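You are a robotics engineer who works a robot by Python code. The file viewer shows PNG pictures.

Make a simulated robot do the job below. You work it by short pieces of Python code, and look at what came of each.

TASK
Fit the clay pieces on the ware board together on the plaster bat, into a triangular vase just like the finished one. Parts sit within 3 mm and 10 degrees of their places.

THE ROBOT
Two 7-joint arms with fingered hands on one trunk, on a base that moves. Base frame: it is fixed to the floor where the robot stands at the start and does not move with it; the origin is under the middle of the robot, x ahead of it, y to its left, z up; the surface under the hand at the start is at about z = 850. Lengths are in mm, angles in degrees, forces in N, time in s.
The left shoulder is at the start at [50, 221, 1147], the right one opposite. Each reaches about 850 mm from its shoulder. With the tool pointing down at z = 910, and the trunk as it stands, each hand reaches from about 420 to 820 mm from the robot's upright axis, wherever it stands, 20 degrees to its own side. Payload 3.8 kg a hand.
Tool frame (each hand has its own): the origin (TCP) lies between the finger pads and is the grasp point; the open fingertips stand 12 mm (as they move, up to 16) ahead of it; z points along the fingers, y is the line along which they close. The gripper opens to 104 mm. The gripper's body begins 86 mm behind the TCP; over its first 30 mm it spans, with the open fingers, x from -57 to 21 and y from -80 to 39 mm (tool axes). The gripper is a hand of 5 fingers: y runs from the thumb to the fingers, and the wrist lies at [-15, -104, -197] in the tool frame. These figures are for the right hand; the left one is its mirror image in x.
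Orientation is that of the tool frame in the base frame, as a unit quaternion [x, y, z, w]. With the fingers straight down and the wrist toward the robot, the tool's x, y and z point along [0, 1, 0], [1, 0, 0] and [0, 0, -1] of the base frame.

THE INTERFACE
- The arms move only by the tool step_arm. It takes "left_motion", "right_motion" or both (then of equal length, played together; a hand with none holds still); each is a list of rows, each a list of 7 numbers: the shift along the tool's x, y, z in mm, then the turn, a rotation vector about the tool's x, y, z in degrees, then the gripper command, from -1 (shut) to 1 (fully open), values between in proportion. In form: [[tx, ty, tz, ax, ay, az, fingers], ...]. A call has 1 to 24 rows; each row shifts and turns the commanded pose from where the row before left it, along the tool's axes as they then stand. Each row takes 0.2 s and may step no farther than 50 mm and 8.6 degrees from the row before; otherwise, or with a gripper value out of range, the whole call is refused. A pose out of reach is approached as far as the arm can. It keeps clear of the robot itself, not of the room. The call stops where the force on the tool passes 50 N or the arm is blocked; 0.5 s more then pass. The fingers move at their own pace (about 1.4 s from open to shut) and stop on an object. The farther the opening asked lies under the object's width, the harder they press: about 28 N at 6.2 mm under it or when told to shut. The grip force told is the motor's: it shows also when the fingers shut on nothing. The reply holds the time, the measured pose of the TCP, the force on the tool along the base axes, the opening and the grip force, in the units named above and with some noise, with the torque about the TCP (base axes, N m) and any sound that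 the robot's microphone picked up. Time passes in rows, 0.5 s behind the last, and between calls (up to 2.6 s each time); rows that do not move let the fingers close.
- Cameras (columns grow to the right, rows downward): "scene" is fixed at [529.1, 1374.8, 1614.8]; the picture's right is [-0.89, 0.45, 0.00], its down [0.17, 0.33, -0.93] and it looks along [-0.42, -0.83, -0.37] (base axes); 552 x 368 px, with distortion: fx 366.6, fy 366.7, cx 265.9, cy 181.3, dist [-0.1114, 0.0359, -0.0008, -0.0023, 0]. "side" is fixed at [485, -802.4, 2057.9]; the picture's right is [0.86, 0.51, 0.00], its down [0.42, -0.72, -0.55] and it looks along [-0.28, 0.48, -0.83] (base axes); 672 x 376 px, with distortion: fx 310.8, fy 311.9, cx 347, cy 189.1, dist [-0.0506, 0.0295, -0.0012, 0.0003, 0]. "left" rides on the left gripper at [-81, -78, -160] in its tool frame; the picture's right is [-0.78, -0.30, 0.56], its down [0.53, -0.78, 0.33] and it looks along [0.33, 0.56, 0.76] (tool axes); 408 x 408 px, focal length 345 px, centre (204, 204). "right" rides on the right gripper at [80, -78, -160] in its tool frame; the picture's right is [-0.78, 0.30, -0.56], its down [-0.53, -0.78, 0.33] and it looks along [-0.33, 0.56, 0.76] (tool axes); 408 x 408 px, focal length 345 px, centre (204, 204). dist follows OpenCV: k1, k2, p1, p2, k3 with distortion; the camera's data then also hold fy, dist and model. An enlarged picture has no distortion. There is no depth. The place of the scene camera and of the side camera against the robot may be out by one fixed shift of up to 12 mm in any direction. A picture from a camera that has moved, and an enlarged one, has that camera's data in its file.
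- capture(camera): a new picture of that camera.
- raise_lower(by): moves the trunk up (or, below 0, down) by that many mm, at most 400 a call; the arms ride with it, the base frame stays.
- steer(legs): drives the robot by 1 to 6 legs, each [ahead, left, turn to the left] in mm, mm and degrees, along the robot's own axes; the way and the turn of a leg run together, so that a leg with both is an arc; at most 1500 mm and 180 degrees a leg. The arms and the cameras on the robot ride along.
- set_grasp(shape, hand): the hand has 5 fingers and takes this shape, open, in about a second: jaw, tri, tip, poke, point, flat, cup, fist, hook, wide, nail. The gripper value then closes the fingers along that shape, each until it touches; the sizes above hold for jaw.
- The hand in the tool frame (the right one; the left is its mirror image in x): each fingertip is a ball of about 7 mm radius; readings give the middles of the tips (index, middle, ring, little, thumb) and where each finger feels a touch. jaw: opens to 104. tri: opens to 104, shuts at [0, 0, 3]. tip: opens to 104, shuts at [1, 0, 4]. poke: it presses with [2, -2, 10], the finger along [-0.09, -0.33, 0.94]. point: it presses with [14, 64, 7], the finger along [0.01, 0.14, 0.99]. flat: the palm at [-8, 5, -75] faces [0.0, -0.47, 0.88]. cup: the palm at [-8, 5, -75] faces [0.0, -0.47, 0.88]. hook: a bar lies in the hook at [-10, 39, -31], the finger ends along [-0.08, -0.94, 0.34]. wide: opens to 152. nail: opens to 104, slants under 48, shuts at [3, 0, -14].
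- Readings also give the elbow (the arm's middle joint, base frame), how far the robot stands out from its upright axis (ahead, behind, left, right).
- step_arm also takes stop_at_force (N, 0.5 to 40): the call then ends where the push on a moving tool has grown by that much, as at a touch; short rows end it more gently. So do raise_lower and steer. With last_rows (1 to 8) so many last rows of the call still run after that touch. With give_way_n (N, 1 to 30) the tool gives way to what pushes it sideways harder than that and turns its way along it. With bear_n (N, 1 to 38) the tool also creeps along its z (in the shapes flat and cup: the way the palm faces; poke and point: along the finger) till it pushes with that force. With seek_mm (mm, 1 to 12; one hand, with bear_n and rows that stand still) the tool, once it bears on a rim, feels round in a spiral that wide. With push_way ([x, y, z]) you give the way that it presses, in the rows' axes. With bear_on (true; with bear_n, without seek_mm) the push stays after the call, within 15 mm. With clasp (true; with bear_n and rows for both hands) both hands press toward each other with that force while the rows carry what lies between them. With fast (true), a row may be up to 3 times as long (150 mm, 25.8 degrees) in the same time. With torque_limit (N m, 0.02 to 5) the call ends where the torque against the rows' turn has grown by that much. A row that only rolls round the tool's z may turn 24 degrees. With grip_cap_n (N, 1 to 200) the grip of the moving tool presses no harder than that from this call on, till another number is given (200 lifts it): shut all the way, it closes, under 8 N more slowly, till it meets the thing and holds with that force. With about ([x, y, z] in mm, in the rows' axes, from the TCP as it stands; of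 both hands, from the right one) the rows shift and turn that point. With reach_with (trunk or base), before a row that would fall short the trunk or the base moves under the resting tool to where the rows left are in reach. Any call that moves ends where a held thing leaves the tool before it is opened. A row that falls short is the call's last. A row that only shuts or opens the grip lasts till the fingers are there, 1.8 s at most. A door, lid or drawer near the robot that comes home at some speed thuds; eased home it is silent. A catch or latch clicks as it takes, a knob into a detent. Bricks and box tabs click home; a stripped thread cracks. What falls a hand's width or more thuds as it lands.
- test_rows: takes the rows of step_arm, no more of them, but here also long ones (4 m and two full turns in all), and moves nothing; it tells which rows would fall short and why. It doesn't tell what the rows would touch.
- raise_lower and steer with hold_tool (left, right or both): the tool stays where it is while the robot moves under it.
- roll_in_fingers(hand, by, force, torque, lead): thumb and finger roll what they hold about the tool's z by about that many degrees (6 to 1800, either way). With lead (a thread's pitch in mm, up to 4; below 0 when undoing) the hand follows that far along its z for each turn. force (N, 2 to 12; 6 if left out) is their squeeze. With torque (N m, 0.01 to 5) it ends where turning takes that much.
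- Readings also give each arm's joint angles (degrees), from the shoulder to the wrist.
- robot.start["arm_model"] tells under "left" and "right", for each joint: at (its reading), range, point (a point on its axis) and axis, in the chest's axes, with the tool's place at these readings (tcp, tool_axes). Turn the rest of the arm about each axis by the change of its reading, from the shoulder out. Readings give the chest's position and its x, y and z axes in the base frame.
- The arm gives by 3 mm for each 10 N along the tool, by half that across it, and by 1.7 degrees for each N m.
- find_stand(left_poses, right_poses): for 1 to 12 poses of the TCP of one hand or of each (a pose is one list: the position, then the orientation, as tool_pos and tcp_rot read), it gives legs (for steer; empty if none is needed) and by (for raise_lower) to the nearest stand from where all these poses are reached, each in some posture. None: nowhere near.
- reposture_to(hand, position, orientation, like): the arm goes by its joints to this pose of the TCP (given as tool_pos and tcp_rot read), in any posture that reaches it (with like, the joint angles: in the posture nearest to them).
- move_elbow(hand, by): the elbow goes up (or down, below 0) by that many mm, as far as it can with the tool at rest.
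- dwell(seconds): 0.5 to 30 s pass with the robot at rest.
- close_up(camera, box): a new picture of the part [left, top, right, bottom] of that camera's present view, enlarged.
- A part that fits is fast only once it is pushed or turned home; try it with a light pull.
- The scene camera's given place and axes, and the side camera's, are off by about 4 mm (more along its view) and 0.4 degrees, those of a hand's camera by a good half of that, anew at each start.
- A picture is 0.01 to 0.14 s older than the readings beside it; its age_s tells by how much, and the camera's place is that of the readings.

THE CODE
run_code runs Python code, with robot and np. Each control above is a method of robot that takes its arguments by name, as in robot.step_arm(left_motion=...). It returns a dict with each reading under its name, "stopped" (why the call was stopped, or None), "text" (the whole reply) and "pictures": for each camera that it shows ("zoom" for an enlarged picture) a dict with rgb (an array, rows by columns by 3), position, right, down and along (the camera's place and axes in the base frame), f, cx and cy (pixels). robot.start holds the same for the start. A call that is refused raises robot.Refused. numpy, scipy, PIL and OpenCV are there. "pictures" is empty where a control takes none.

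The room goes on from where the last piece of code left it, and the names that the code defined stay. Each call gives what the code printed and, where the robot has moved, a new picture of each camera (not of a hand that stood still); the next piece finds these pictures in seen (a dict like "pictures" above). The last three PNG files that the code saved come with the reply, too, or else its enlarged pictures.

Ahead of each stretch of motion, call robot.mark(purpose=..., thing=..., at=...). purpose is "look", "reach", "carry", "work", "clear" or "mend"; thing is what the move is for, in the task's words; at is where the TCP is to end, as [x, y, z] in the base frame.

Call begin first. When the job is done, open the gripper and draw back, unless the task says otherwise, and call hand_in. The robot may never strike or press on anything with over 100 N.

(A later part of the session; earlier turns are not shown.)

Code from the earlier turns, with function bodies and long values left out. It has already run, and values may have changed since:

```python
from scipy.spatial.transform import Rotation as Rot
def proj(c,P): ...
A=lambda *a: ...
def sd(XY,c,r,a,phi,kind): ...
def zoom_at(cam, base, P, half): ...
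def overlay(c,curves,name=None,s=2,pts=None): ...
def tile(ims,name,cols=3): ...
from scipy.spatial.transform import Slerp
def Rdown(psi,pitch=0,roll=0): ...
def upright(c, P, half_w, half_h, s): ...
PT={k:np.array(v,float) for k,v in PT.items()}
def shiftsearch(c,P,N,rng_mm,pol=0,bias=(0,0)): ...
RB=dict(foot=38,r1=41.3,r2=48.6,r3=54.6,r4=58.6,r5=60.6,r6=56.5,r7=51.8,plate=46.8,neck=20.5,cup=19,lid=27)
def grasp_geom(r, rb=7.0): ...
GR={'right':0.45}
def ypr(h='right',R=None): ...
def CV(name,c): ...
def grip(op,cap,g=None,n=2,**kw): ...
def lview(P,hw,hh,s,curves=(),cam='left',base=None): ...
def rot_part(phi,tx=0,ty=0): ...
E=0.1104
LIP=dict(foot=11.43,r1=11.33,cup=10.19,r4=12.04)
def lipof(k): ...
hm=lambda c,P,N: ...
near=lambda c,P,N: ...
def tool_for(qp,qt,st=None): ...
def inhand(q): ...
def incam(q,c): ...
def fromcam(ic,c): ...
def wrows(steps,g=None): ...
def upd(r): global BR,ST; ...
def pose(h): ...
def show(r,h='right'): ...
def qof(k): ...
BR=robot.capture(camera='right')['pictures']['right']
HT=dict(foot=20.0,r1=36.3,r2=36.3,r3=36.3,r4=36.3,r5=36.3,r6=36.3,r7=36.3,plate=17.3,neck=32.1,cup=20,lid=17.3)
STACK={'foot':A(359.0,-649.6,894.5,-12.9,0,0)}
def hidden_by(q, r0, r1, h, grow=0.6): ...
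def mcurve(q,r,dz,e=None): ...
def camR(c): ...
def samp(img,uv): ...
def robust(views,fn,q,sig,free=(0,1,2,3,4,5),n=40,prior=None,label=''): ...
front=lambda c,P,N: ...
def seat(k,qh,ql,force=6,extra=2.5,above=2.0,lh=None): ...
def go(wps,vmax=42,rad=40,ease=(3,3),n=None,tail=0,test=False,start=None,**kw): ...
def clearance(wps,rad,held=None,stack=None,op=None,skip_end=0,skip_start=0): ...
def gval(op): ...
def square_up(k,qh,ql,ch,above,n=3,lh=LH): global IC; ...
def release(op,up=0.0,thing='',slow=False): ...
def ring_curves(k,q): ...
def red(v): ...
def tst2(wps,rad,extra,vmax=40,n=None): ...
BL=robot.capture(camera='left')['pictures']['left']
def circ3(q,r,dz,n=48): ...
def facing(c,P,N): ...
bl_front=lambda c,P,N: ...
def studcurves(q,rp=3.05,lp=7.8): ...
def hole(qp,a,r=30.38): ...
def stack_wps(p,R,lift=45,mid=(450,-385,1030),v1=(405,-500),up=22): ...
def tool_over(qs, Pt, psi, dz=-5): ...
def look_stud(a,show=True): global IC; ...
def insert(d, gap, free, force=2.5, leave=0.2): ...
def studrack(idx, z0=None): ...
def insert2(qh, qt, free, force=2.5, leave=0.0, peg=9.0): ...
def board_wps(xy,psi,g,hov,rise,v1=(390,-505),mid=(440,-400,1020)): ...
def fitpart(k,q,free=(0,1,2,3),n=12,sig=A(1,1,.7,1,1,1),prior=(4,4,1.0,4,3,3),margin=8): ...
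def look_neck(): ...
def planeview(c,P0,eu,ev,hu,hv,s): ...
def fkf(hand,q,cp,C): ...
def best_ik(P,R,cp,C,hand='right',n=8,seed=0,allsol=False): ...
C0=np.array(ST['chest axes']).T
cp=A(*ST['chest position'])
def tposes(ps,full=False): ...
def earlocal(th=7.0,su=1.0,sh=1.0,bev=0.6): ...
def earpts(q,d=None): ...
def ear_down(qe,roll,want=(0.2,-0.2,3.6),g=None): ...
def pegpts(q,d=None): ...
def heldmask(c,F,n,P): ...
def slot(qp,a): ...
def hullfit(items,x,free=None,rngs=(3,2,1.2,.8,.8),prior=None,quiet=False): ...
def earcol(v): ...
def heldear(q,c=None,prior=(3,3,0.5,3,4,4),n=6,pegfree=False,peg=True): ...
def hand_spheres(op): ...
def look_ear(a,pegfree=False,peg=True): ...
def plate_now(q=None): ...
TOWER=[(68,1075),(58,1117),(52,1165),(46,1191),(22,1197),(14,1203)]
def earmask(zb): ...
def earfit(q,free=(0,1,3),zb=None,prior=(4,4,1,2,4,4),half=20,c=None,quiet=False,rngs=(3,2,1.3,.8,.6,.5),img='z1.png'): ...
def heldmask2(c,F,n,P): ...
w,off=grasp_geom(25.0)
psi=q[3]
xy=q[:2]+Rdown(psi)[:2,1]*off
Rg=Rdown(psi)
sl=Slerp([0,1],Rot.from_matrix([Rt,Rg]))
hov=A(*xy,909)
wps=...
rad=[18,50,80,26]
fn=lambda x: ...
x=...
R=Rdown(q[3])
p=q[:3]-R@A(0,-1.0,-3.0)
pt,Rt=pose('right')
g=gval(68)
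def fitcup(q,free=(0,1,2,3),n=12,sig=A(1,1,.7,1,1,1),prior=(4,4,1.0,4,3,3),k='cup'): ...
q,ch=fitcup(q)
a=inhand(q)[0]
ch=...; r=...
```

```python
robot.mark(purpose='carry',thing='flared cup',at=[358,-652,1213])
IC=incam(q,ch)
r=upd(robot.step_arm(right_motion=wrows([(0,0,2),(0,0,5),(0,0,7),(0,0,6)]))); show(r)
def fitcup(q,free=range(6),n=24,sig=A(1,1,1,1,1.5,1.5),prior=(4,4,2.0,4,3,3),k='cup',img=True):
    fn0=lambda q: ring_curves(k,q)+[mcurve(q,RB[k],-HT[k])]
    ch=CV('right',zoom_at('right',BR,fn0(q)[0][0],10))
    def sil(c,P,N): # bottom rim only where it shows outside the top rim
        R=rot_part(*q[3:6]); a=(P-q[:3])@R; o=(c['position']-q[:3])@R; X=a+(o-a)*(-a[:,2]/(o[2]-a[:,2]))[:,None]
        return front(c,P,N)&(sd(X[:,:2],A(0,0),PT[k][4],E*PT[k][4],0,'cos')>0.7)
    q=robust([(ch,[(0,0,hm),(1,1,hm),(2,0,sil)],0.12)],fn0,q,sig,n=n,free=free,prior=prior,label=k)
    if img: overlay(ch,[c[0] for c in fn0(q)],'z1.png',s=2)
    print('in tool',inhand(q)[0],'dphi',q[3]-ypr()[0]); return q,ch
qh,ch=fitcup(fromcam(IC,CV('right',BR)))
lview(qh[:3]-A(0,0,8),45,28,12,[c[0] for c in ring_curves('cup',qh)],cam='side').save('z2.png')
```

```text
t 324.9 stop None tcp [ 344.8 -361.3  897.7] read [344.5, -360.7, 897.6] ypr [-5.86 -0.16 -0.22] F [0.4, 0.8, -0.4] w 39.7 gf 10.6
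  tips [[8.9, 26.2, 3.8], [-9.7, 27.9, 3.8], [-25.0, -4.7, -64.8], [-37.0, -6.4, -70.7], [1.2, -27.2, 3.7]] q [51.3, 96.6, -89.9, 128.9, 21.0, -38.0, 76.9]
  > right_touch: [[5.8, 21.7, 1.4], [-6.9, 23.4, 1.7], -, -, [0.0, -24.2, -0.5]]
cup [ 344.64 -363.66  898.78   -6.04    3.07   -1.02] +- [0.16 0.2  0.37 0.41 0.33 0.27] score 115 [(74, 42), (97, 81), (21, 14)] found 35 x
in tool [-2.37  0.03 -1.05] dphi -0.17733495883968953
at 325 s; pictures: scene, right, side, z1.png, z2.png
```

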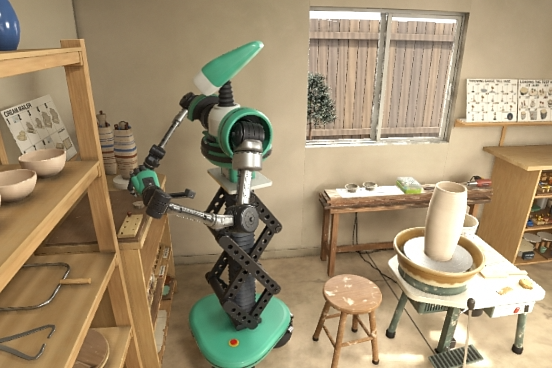

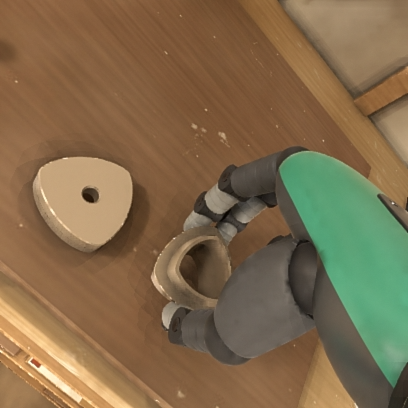

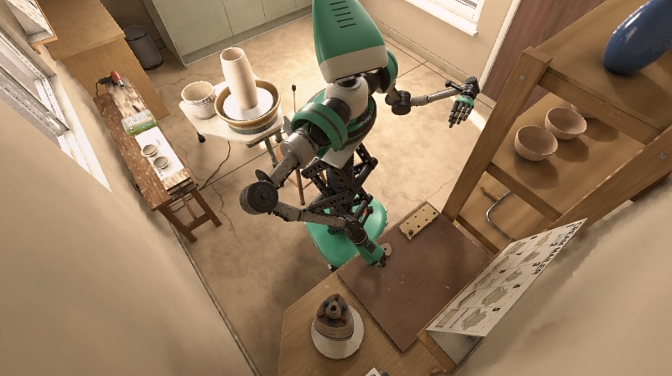

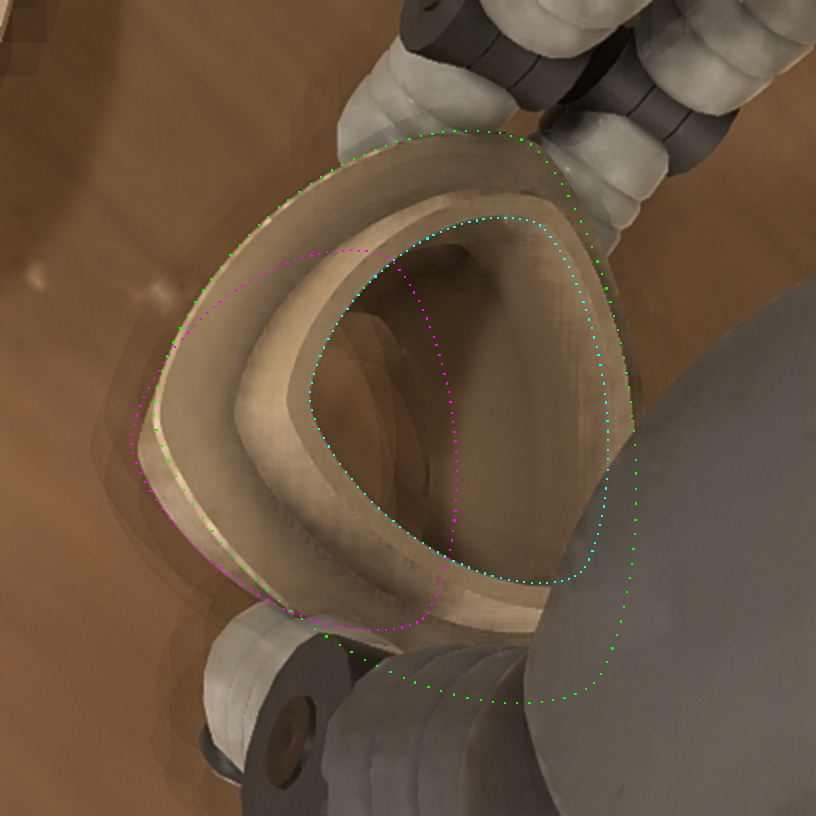

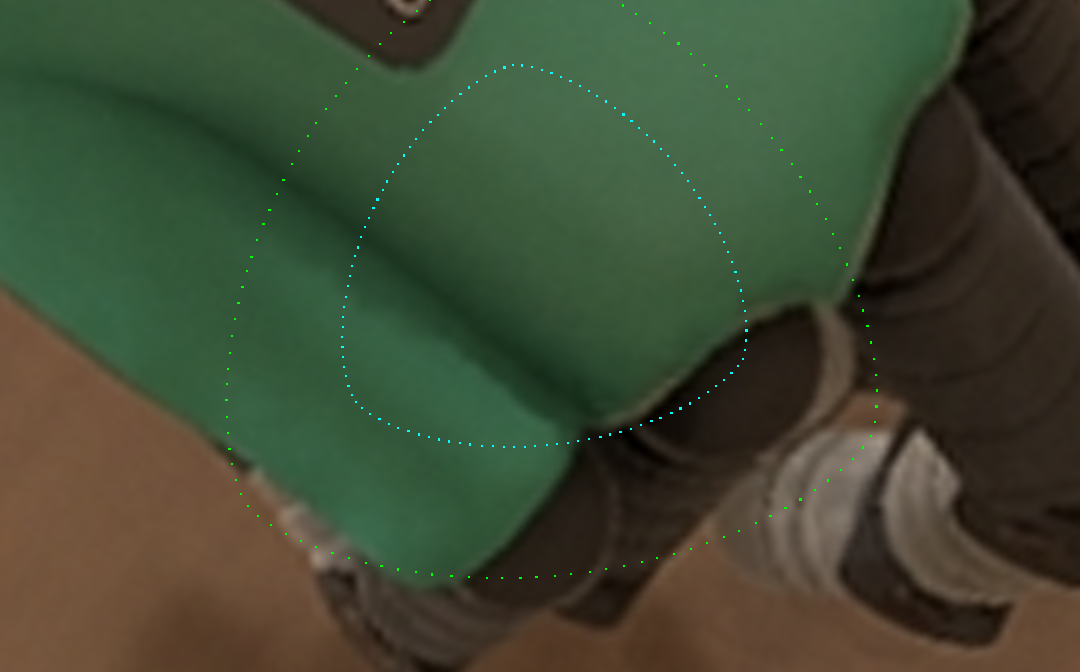

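```python
def fitcup(q,free=range(6),n=24,sig=A(.7,.7,.7,1,1,1),prior=(3,3,1.0,3,2,2),k='cup',img=True):
    fn0=lambda q: ring_curves(k,q)+[mcurve(q,RB[k],-HT[k])]
    ch=CV('right',zoom_at('right',BR,fn0(q)[0][0],10))
    def sil(c,P,N):
        R=rot_part(*q[3:6]); a=(P-q[:3])@R; o=(c['position']-q[:3])@R; X=a+(o-a)*(-a[:,2]/(o[2]-a[:,2]))[:,None]
        return front(c,P,N)&(sd(X[:,:2],A(0,0),PT[k][4],E*PT[k][4],0,'cos')>0.7)
    q=robust([(ch,[(0,0,lambda c,P,N:hm(c,P)if 0 else hm(c,P,N)&(facing(c,P,N)>-0.3)),(1,1,hm),(2,0,sil)],0.12)],fn0,q,sig,n=n,free=free,prior=prior,label=k)
    if img: overlay(ch,[c[0] for c in fn0(q)],'z1.png',s=2)
    print('in tool',inhand(q)[0],'dphi',q[3]-ypr()[0]); return q,ch
qh,ch=fitcup(fromcam(IC,CV('right',BR))); IC=incam(qh,ch)
s=STACK['neck']; s[:]=(357.8,-652.3,1196.3,-9.2,0,0)
qq=qh.copy(); qq[4:6]*=0.5
p,R=tool_for(qq,A(s[0],s[1],s[2]+HT['cup']+15,s[3],0,0)); print(p,ypr(R=R))
wps,rad=stack_wps(p,R,lift=40,mid=(385,-410,1060),v1=(375,-500),up=16)
cl=clearance(wps,rad,(inhand(qh)[0],30,20),stack=TOWER,op=42); t=tst2(wps,rad,[(p-A(0,0,15),R)],36)[:2]; print(cl,t)
```

```text
cup [ 343.89 -363.13  900.72   -6.1     1.48   -0.72] +- [0.18 0.19 0.45 0.38 0.45 0.27] score 116 [(49, 33), (86, 75), (20, 19)] found 36 x
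in tool [-1.93 -0.75 -2.99] dphi -0.234049412522495
[ 358.83 -650.56 1228.27] [-8.96  0.13 -0.99]
{'shelf': 166, 'post': 321, 'rail': 321, 'model': 123, 'stack': 25} (18, 'every row is in reach')
at 325 s; pictures: scene, side, z1.png
```

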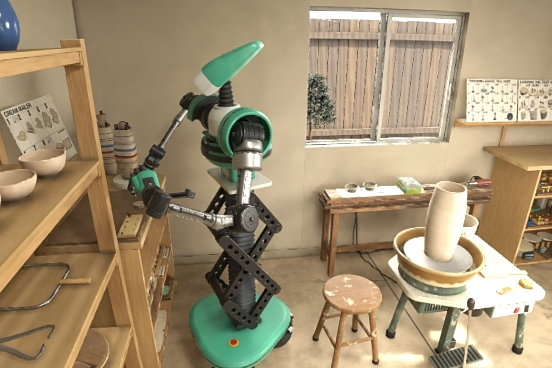

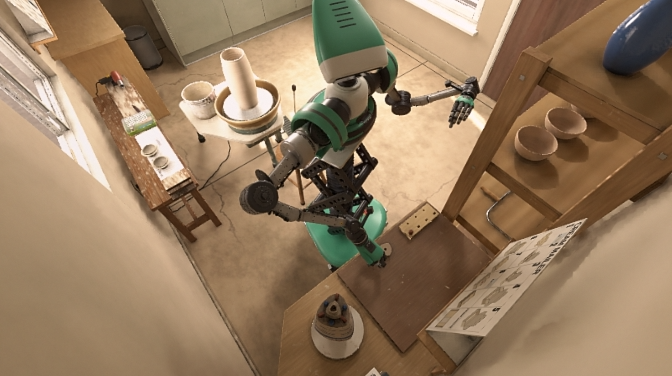

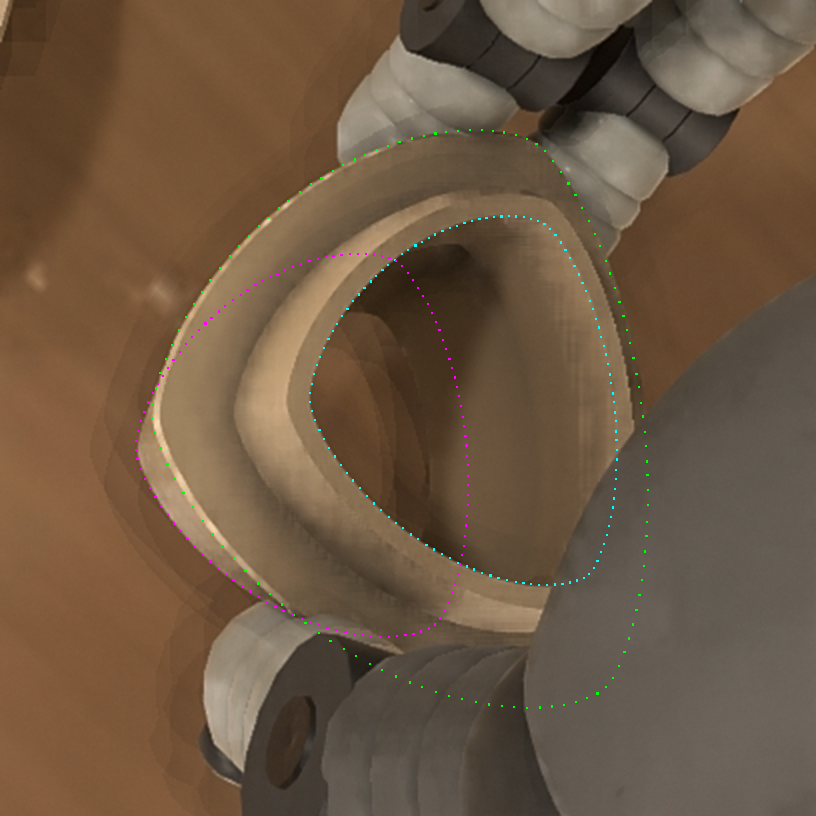

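```python
p,R=tool_for(qh,A(s[0],s[1],s[2]+HT['cup']+15,s[3],0,0))
wps,rad=stack_wps(p,R,lift=40,mid=(385,-410,1060),v1=(375,-500),up=16)
r=go(wps,vmax=36,rad=rad,tail=2,test=True)
def base_now(hidq=None,k=None):
    # plate, studs and neck foot in the hand camera
    c2=CV('right',zoom_at('right',BR,np.vstack([mcurve(STACK['plate'],45,0)[0]]),4)); s0=STACK['plate']; nk=np.r_[s0[:2],s0[2]+31.8,STACK['neck'][3],0,0]
    h1=hidden_by(nk,RB['neck']+1.5,PT['neck'][4]+1.5,HT['neck']); h2=hidden_by(hidq,RB[k]+1.5,PT[k][4]+1.5,HT[k]) if k else (lambda c,P,N:np.ones(len(P),bool))
    def fn(qp): return [mcurve(qp,45.7,0)]+[circ3(np.r_[hole(qp,b),0,0,0],6.53,0) for b in(60,180,300)]+[mcurve(np.r_[qp[:3],STACK['neck'][3],0,0],20.69,0),mcurve(np.r_[qp[:3],STACK['neck'][3],0,0],19.04,31.8)]
    P0=fn(s0); ms=[h1(c2,*P0[i])&h2(c2,*P0[i]) for i in range(4)]+[h2(c2,*P0[i]) for i in(4,5)]
    notred=lambda c,P,N: (red(samp(c['rgb'],proj(c,P+1.2*N)))<0.17)&(red(samp(c['rgb'],proj(c,P-1.2*N)))<0.17)
    sp=[(0,0,lambda c,P,N:hm(c,P,N)&ms[0]&notred(c,P,N))]+[(i,0,lambda c,P,N,i=i:bl_front(c,P,N)&h2(c,P,N)) for i in(1,2,3)]+[(4,0,lambda c,P,N:front(c,P,N)&notred(c,P,N)&ms[4]),(5,0,lambda c,P,N:hm(c,P,N)&notred(c,P,N)&ms[5])]
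    qp=robust([(c2,sp,0.15)],fn,s0,A(2,2,1.2,.5,0,0),n=24,free=(0,1,2,3),prior=(5,5,1.5,0.5,1,1),label='plate'); return qp,c2,[c[0] for c in fn(qp)]
def look_cup():
    q,c1=fitcup(fromcam(IC,CV('right',BR)),img=False); qp,c2,cv=base_now(q,'cup'); ql=np.r_[qp[:2],qp[2]+31.8,STACK['neck'][3],0,0]
    b=q[:3]+rot_part(*q[3:6])@A(0,0,-HT['cup']); print('bottom - seat',b-ql[:3],'dphi',q[3]-ql[3])
    hc=[c[0] for c in ring_curves('cup',q)]+[mcurve(q,19,-20)[0]]
    tile([overlay(c2,cv,s=2),overlay(c1,hc+[cv[-1]],s=2)],'z1.png')
    P=STACK['neck'][:3]+A(0,0,8); zl=CV('left',zoom_at('left',BL,P,55)); overlay(upright(zl,P,50,40,13),hc+[cv[0],cv[-1]],'z2.png',s=1); return q,ql,c1
qh,ql,ch=look_cup()
```

```text
t 328.9 stop None tcp [ 361.2 -650.1 1226.8] read [358.1, -648.5, 1228.5] ypr [-8.91  0.54 -1.69] F [-0.35, -0.25, -0.01] w 39.6 gf 11.2
  tips [[8.9, 25.5, 4.8], [-9.7, 27.9, 3.8], [-25.0, -4.7, -64.8], [-37.0, -6.4, -70.7], [1.2, -27.2, 3.7]] q [71.8, 104.9, -52.5, 82.9, 98.3, -72.8, -11.3]
  > right_touch: [[6.8, 21.8, 2.1], [-6.6, 22.6, 1.7], -, -, [0.2, -23.4, 0.1]]
cup [ 360.88 -652.3  1228.97   -8.87    1.5     0.12] +- [0.15 0.21 0.39 0.43 0.42 0.3 ] score 98 [(50, 26), (96, 79), (23, 7)] found 36 x
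in tool [-2.3  -0.02 -2.09] dphi 0.038150717974057
plate [ 359.49 -653.71 1164.03  -10.69    0.      0.  ] +- [0.09 0.12 0.35 0.23] score 86 [(79, 70), (0, 0), (2, 2), (0, 0), (36, 5), (38, 37)] found 29 x
bottom - seat [ 1.35  1.93 13.15] dphi 0.3304858006503295
at 329 s; pictures: scene, right, side, z1.png, z2.png
```

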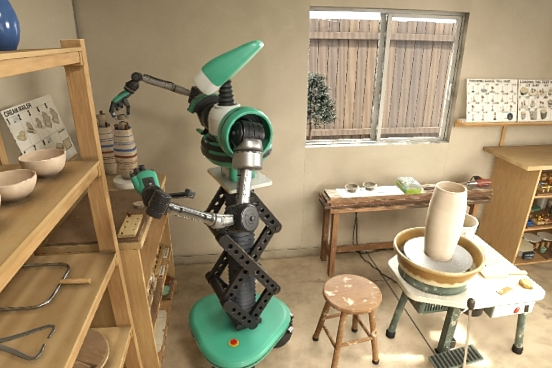

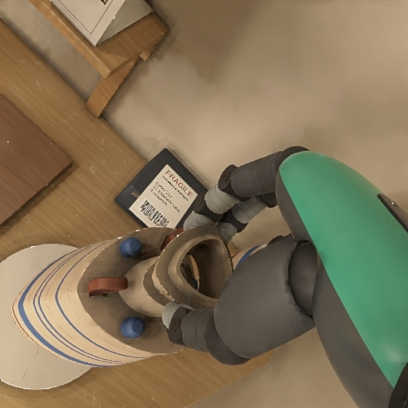

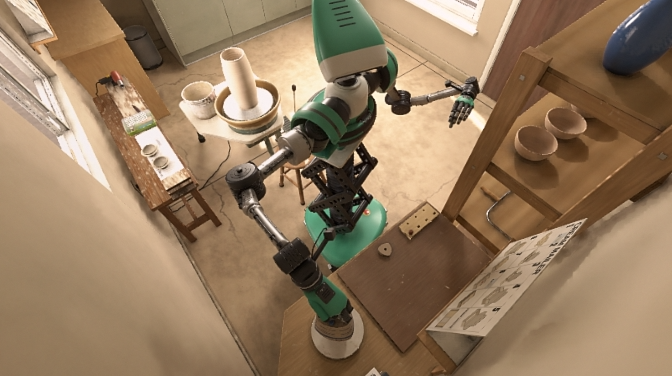

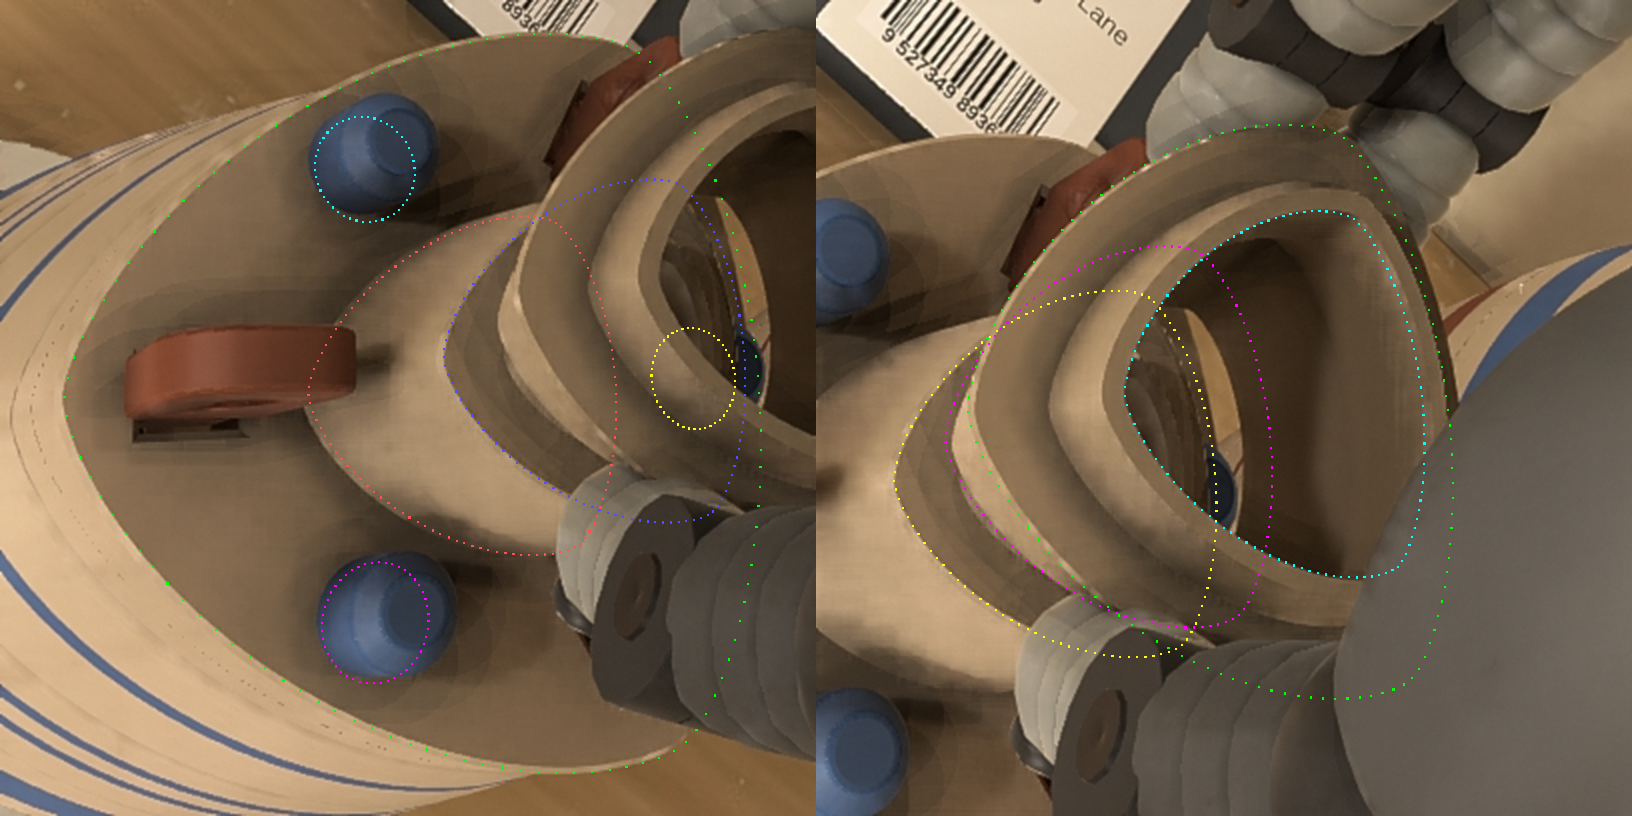

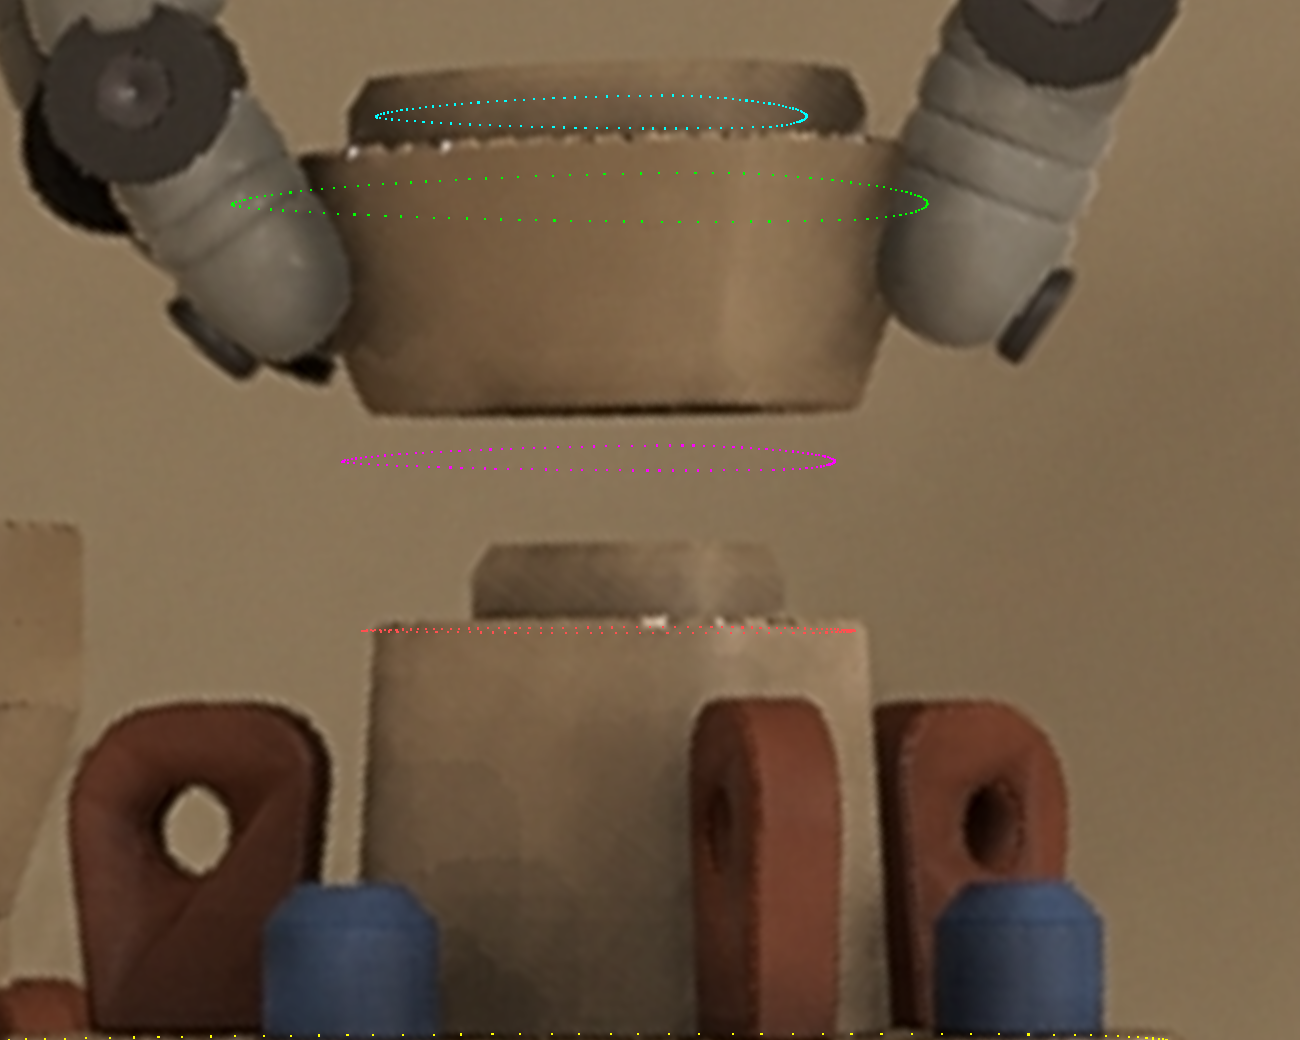

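```python
def joint2(k,below,q,ql,n=24,sigq=A(.7,.7,.6,1,1,1),hw=50,hh=40):
    haslip=k!='lid'; H=HT[k]
    top=lambda q:[mcurve(q,PT[k][4],0),mcurve(q,PT[k][4]-lipof(k),6.6) if haslip else circ3(q,LHOLE,0),mcurve(q,RB[k],-H)]
    low=lambda s:[mcurve(s,PT[below][4],0),mcurve(s,PT[below][4]-lipof(below),6.55),mcurve(np.r_[s[:2],s[2]-ZP[below],STACK['plate'][3],0,0],45.7,0)]
    ch=CV('right',zoom_at('right',BR,np.vstack([top(q)[0][0],low(ql)[0][0]]),8)); c2=CV('right',zoom_at('right',BR,low(ql)[2][0],4))
    P0=ql[:3]+A(0,0,10); zl=CV('left',zoom_at('left',BL,P0,55)); Rl=camR(zl)
    P,N=low(ql)[0]; m=near(zl,P,N); d=shiftsearch(zl,P[m],N[m],4,0)*np.linalg.norm(ql[:3]-zl['position'])/zl['f']
    def fn(x):
        cv=top(x[:6])+low(np.r_[x[6:10],0,0]); sh=x[10]*Rl[0]+x[11]*Rl[1]; return cv+[(P+sh,N) for P,N in cv]
    # silhouettes of the walls in the side view
    hid=hidden_by(q,RB[k]+1,PT[k][4]+1,H); nk=np.r_[ql[:2],ql[2]-ZP[below]+31.8,STACK['neck'][3],0,0]; hn=hidden_by(nk,RB['neck']+1.5,PT['neck'][4]+1.5,31.8)
    hb=hidden_by(ql,RB[below]+1.5,PT[below][4]+1.5,HT[below])
    L=low(ql); m0=hid(ch,*L[0]); m2=hid(c2,*L[2])&hn(c2,*L[2])&hb(c2,*L[2])
    notred=lambda c,P,N: (red(samp(c['rgb'],proj(c,P+1.2*N)))<0.17)&(red(samp(c['rgb'],proj(c,P-1.2*N)))<0.17)
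    def sil(c,P,N):
        R=rot_part(*q[3:6]); a=(P-q[:3])@R; o=(c['position']-q[:3])@R; X=a+(o-a)*(-a[:,2]/(o[2]-a[:,2]))[:,None]
        return front(c,P,N)&(sd(X[:,:2],A(0,0),PT[k][4],E*PT[k][4],0,'cos')>0.7)
    views=[(ch,[(0,0,lambda c,P,N:hm(c,P,N)&((facing(c,P,N)>-0.3)|(not haslip))),(1,1 if haslip else 0,hm),(2,0,sil),(3,0,lambda c,P,N:hm(c,P,N)&m0&notred(c,P,N))],0.14),
           (c2,[(5,0,lambda c,P,N:hm(c,P,N)&m2&notred(c,P,N))],0.3),
           (zl,[(6,0,near),(8,0,lambda c,P,N:hm(c,P,N)&(facing(c,P,N)<-0.12)),(9,0,near)],0.2)]
    x=robust(views,fn,np.r_[q,ql[:4],d],np.r_[sigq,.6,.6,.4,.5,.5,.5],free=range(12),n=n,prior=(3,3,3,3,2,2, 2,2,1.5,0.8, 3,3),label='joint'); cv=[c[0] for c in fn(x)]
    qh=x[:6]; ql=np.r_[x[6:10],0,0]; b=qh[:3]+rot_part(*qh[3:6])@A(0,0,-H); print('bottom - seat',b-ql[:3],'dphi',qh[3]-ql[3],'in tool',inhand(qh)[0])
    overlay(ch,cv[:4],'z1.png',s=2); overlay(upright(zl,P0,hw,hh,13),cv[6:10],'z2.png',s=1); return qh,ql,ch
ZP={'neck':31.8,'cup':51.8,'lid':69.1}; LHOLE=4.9
qh,ql,ch=joint2('cup','neck',qh+A(-1.3,1.9,3.4,0,-2,1.1),ql)
```

```text
joint [ 360.01 -651.47 1231.43   -9.08   -0.21    0.58  359.74 -653.95 1195.2    -8.58   -0.72   -0.99] +- [0.14 0.18 0.36 0.47 0.16 0.18 0.12 0.16 0.37 0.63 0.25 0.41] score 336 [(50, 28), (80, 72), (21, 13), (36, 34), (80, 80), (68, 58), (50, 48), (68, 56)] found 36 x
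bottom - seat [ 0.06  2.4  16.24] dphi -0.49736216363398533 in tool [-1.69 -1.03 -4.57]
at 329 s; pictures: z1.png, z2.png
```

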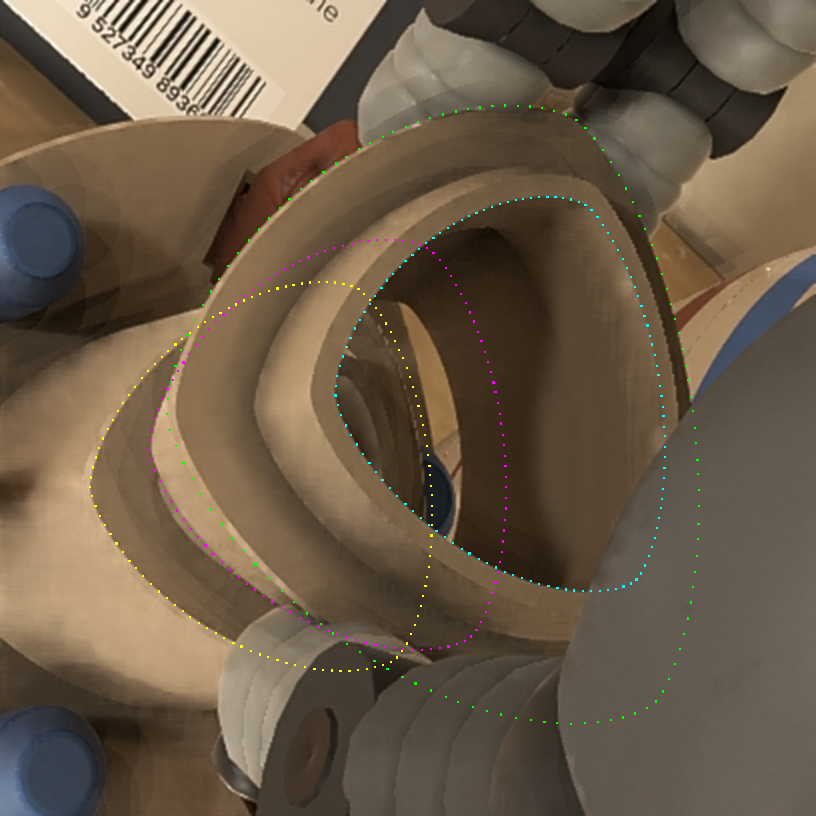

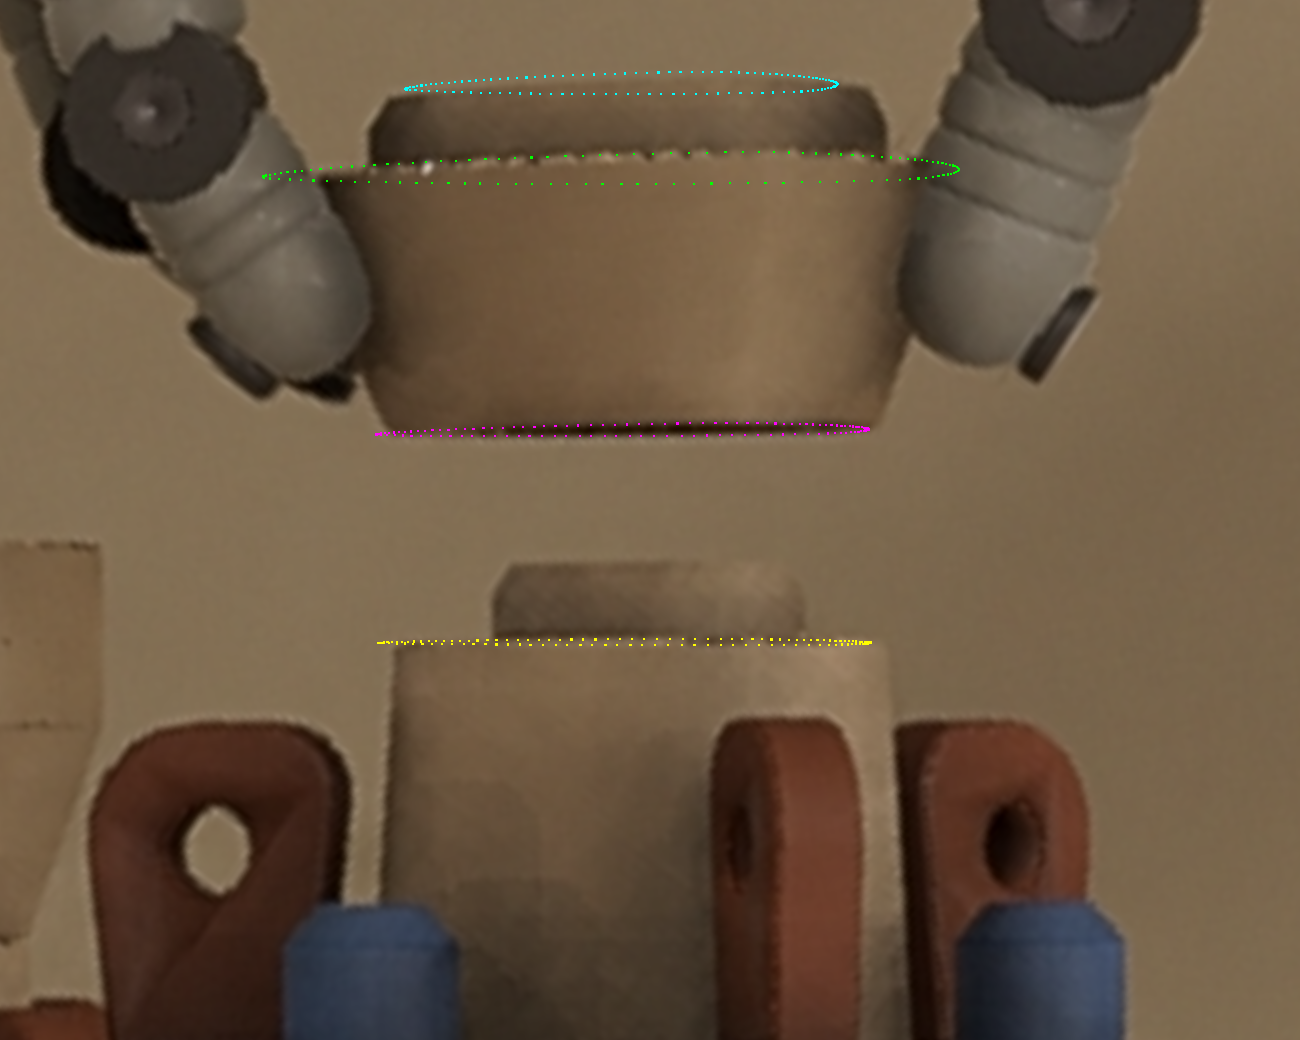

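```python
qh[5]=1.1; qh[0]+=0.55; ql2=ql.copy(); ql2[1]+=0.5; ql2[3]=-9.2
r=square_up('cup',qh,ql2,ch,2.0,n=3,lh=6.5)
q=fromcam(IC,CV('right',BR)); qh,ql,ch=joint2('cup','neck',q,A(q[0],q[1],q[2]-28.5,-8.8,0,0))
```

```text
t 329.8 stop None tcp [ 358.9 -650.8 1219.6] read [358.5, -650.2, 1221.0] ypr [-8.95 -0.35 -1.49] F [0.8, 0.5, -0.3] w 38.7 gf 11.3
  tips [[8.9, 25.5, 4.8], [-9.7, 27.9, 3.8], [-25.1, -4.4, -65.9], [-37.0, -6.4, -70.7], [0.2, -27.8, 3.6]] q [75.1, 105.7, -56.7, 83.8, 98.7, -70.7, -11.8]
  > right_touch: [[5.6, 22.3, 1.8], [-7.1, 22.6, 1.2], -, -, [-1.0, -23.6, -0.8]]
joint [ 357.49 -652.34 1224.45   -8.96   -0.87   -0.08  358.48 -652.23 1194.58   -8.38   -1.53   -1.16] +- [0.15 0.18 0.39 0.46 0.16 0.17 0.13 0.17 0.39 0.62 0.26 0.43] score 342 [(50, 27), (80, 75), (27, 24), (40, 35), (75, 75), (60, 52), (50, 50), (68, 57)] found 31 x
bottom - seat [-0.97 -0.41  9.87] dphi -0.5846367878682841 in tool [-1.91 -1.16 -4.8 ]
at 330 s; pictures: scene, right, side, z1.png, z2.png
```

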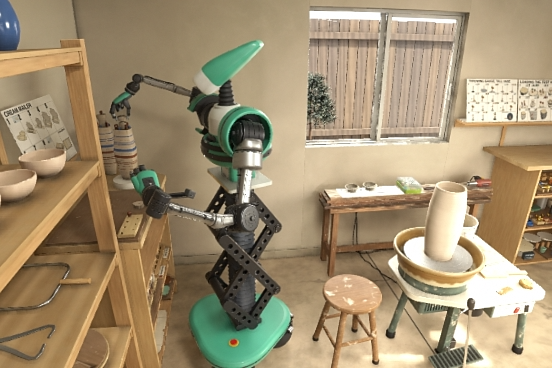

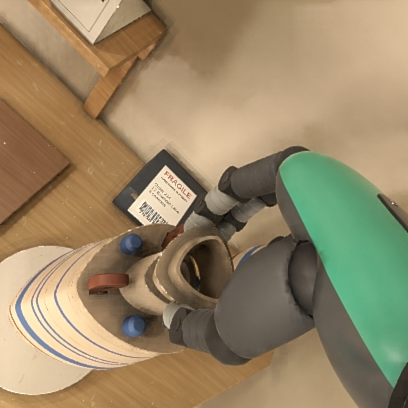

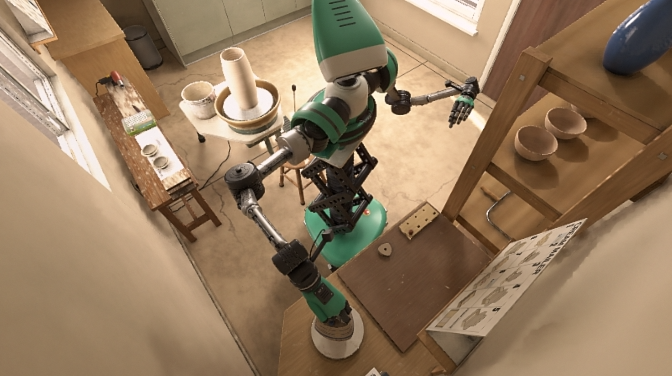

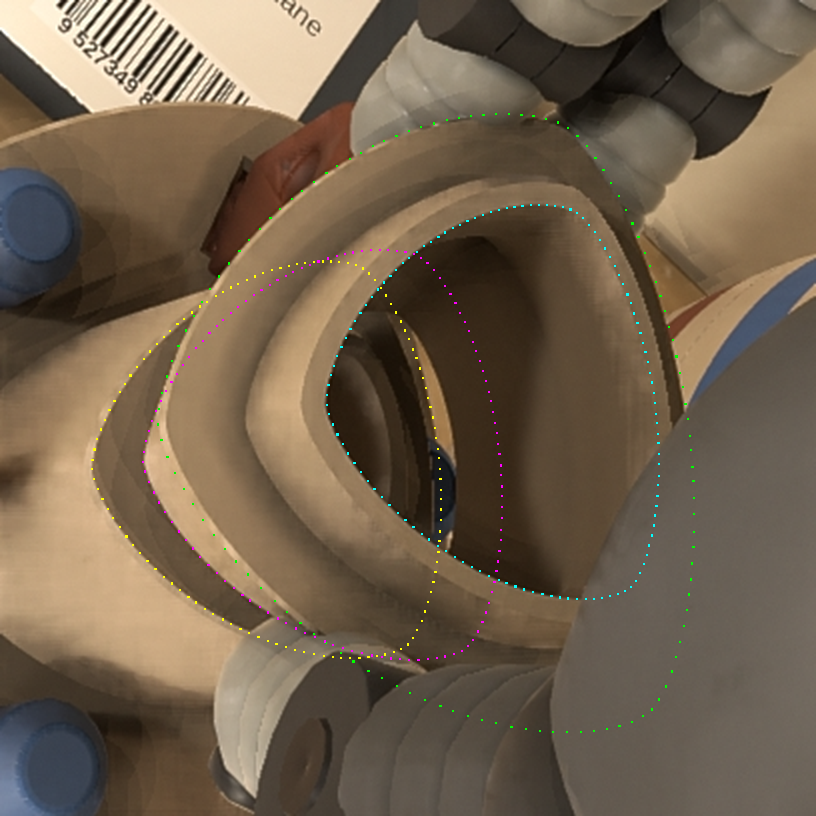

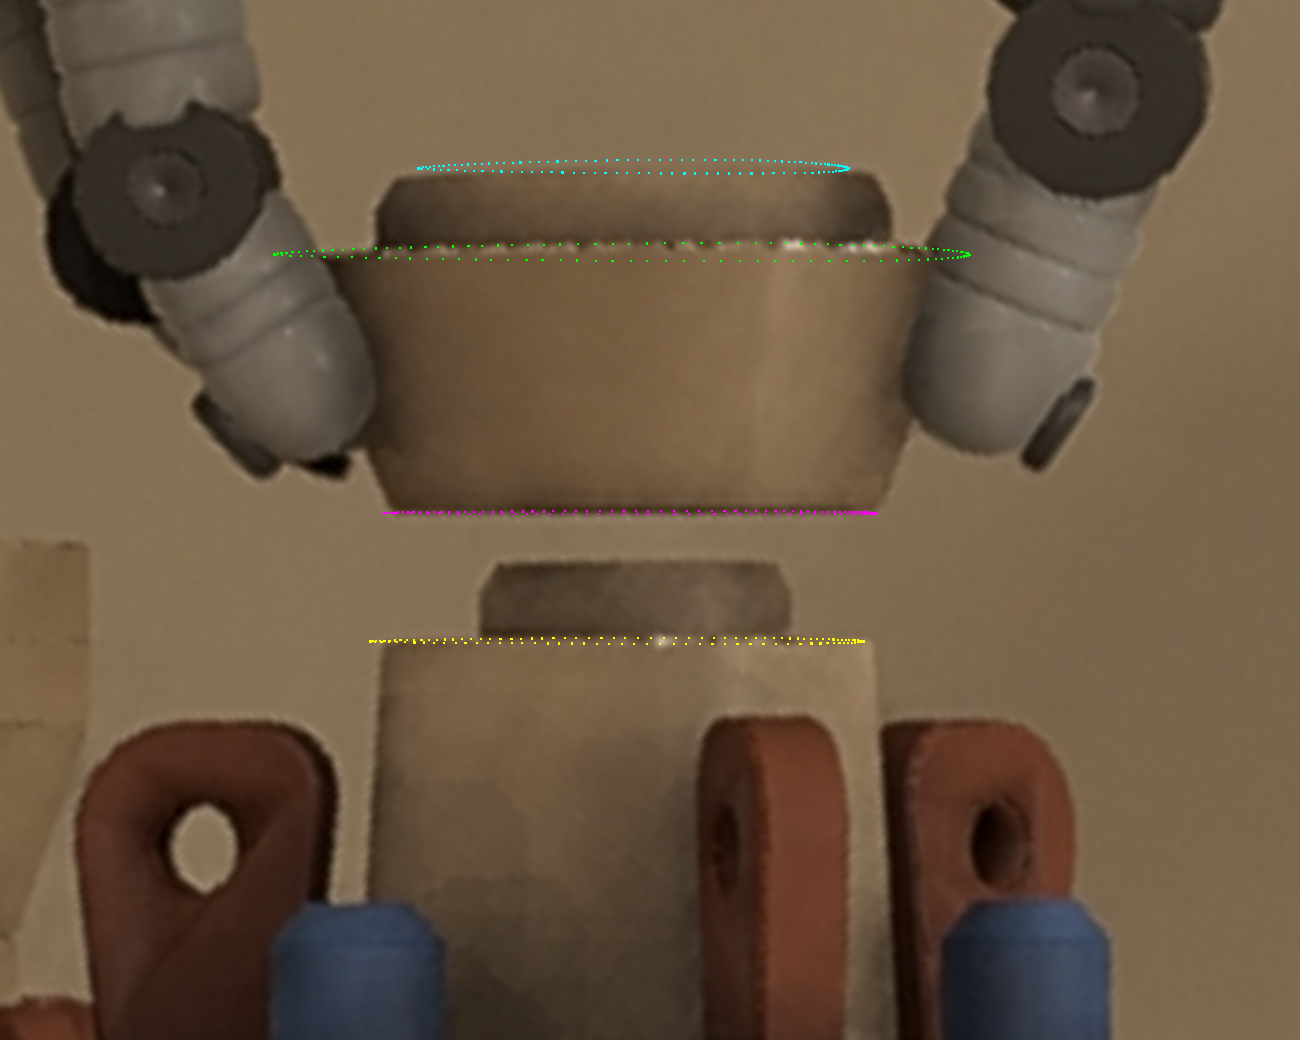

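```python
IC=incam(qh,ch); ql2=ql.copy(); ql2[:2]+=A(-0.5,-0.25); ql2[3]=-9.0
r=seat('cup',qh,ql2,force=3.5,extra=1.2,above=1.0,lh=6.5)
P=STACK['neck'][:3]+A(0,0,8); lview(P,50,40,13).save('z2.png')
```

```text
t 331.7 stop None tcp [ 359.7 -652.5 1209.9] read [359.1, -652.2, 1210.4] ypr [-9.17 -0.45 -0.62] F [-0.6, 1.1, -0.2] w 35.2 gf 10.9
  tips [[8.1, 21.3, 4.1], [-7.5, 24.1, 2.6], [-25.1, -4.4, -65.9], [-37.0, -6.4, -70.7], [-0.2, -23.3, 1.8]] q [74.8, 106.2, -58.5, 83.7, 100.0, -68.9, -12.1]
  > right_touch: [[6.2, 19.9, 2.4], [-6.1, 23.0, 1.6], -, -, [0.0, -20.5, 0.7]]
part by rigid grip [ 358.18 -654.15 1214.71   -9.18   -0.04   -0.32] above seat 0.13
at 332 s; pictures: scene, right, side, z2.png
```

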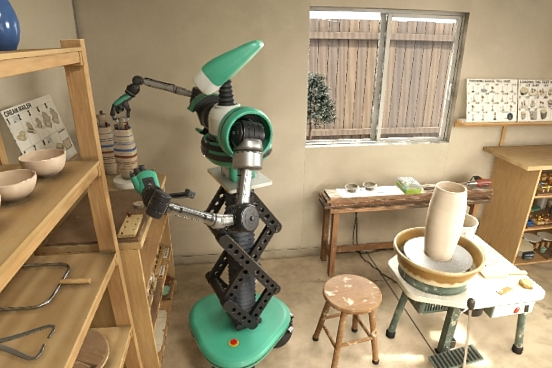

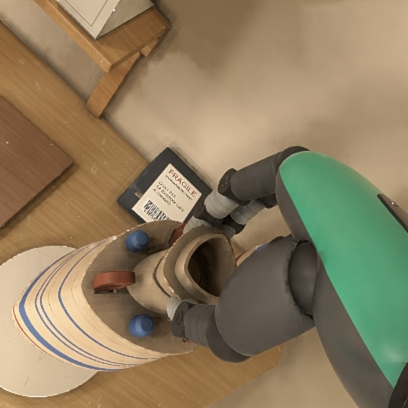

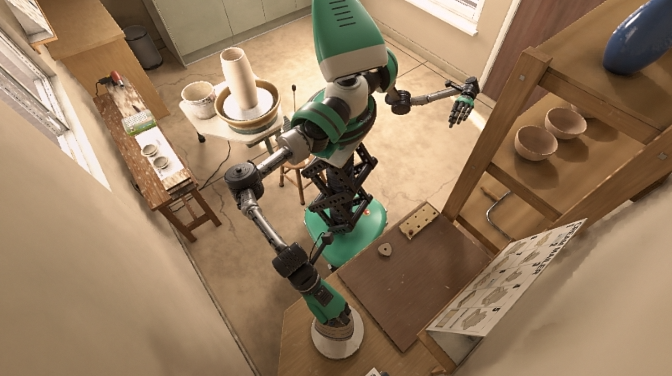

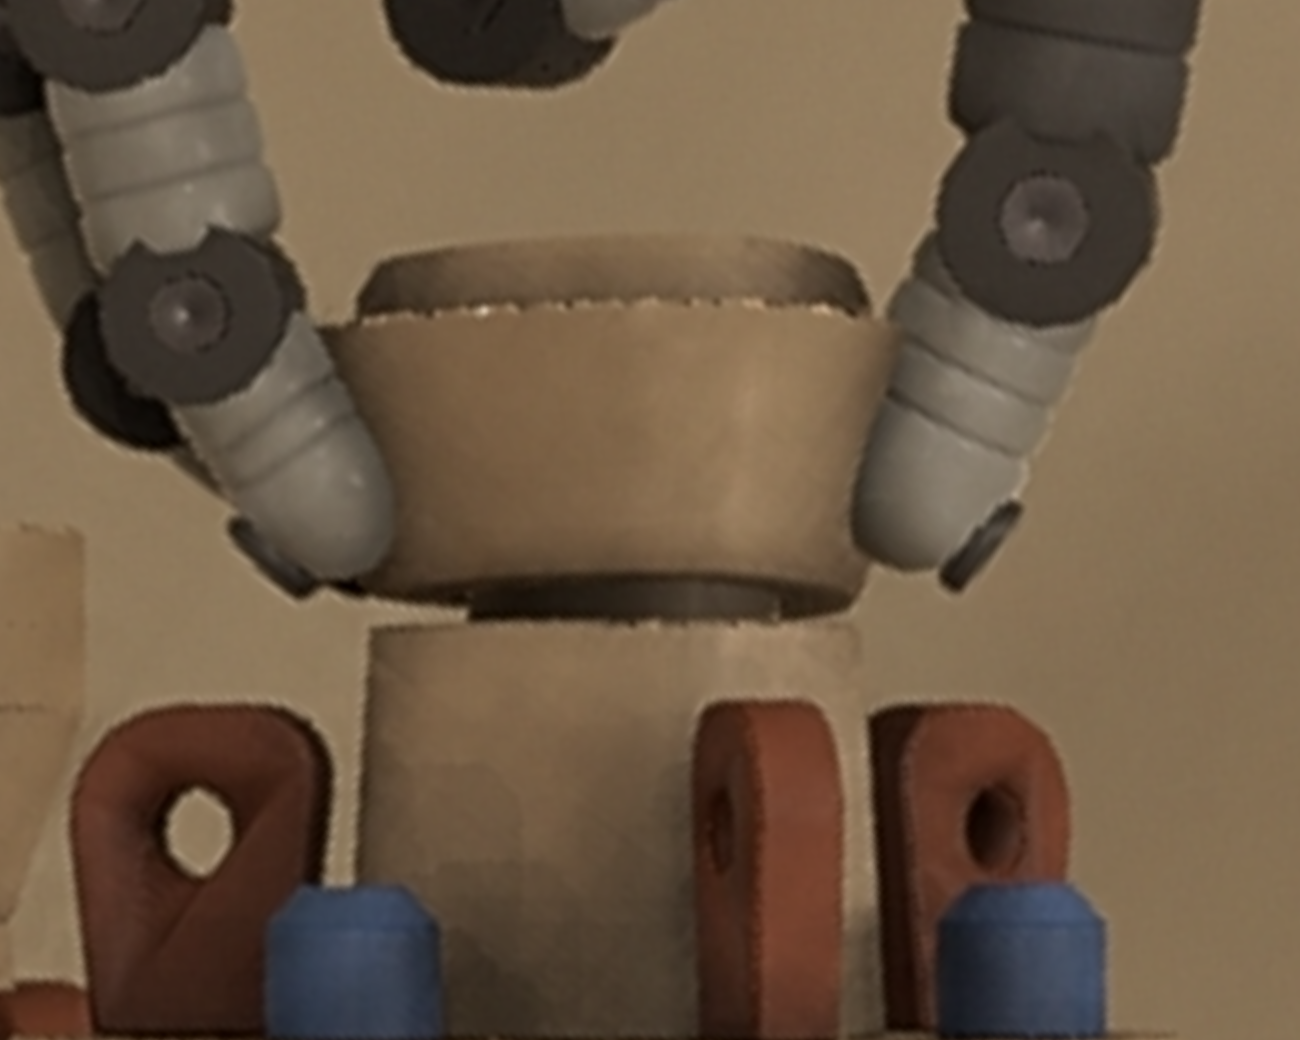

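```python
q=fromcam(IC,CV('right',BR))+A(0,-0.5,2.5,0,4.5,0.5)
qh,ql,ch=joint2('cup','neck',q,A(358.5,-653,1195.3,-8.6,0,0),sigq=A(1,1,1,1,1.5,1),n=30)
r=robot.dwell(seconds=0.5) if False else None
```

```text
joint [ 359.23 -655.65 1217.05   -8.19    4.4    -1.02  358.96 -653.18 1195.16   -8.73   -0.8    -0.89] +- [0.18 0.21 0.44 0.48 0.18 0.19 0.14 0.17 0.44 0.76 0.26 0.48] score 277 [(42, 13), (80, 68), (27, 23), (8, 6), (80, 79), (53, 43), (50, 44), (69, 53)] found 23 x
bottom - seat [ 0.62 -0.94  1.95] dphi 0.5356591274579987 in tool [-3.24  0.14 -7.11]
at 332 s; pictures: z1.png, z2.png
```

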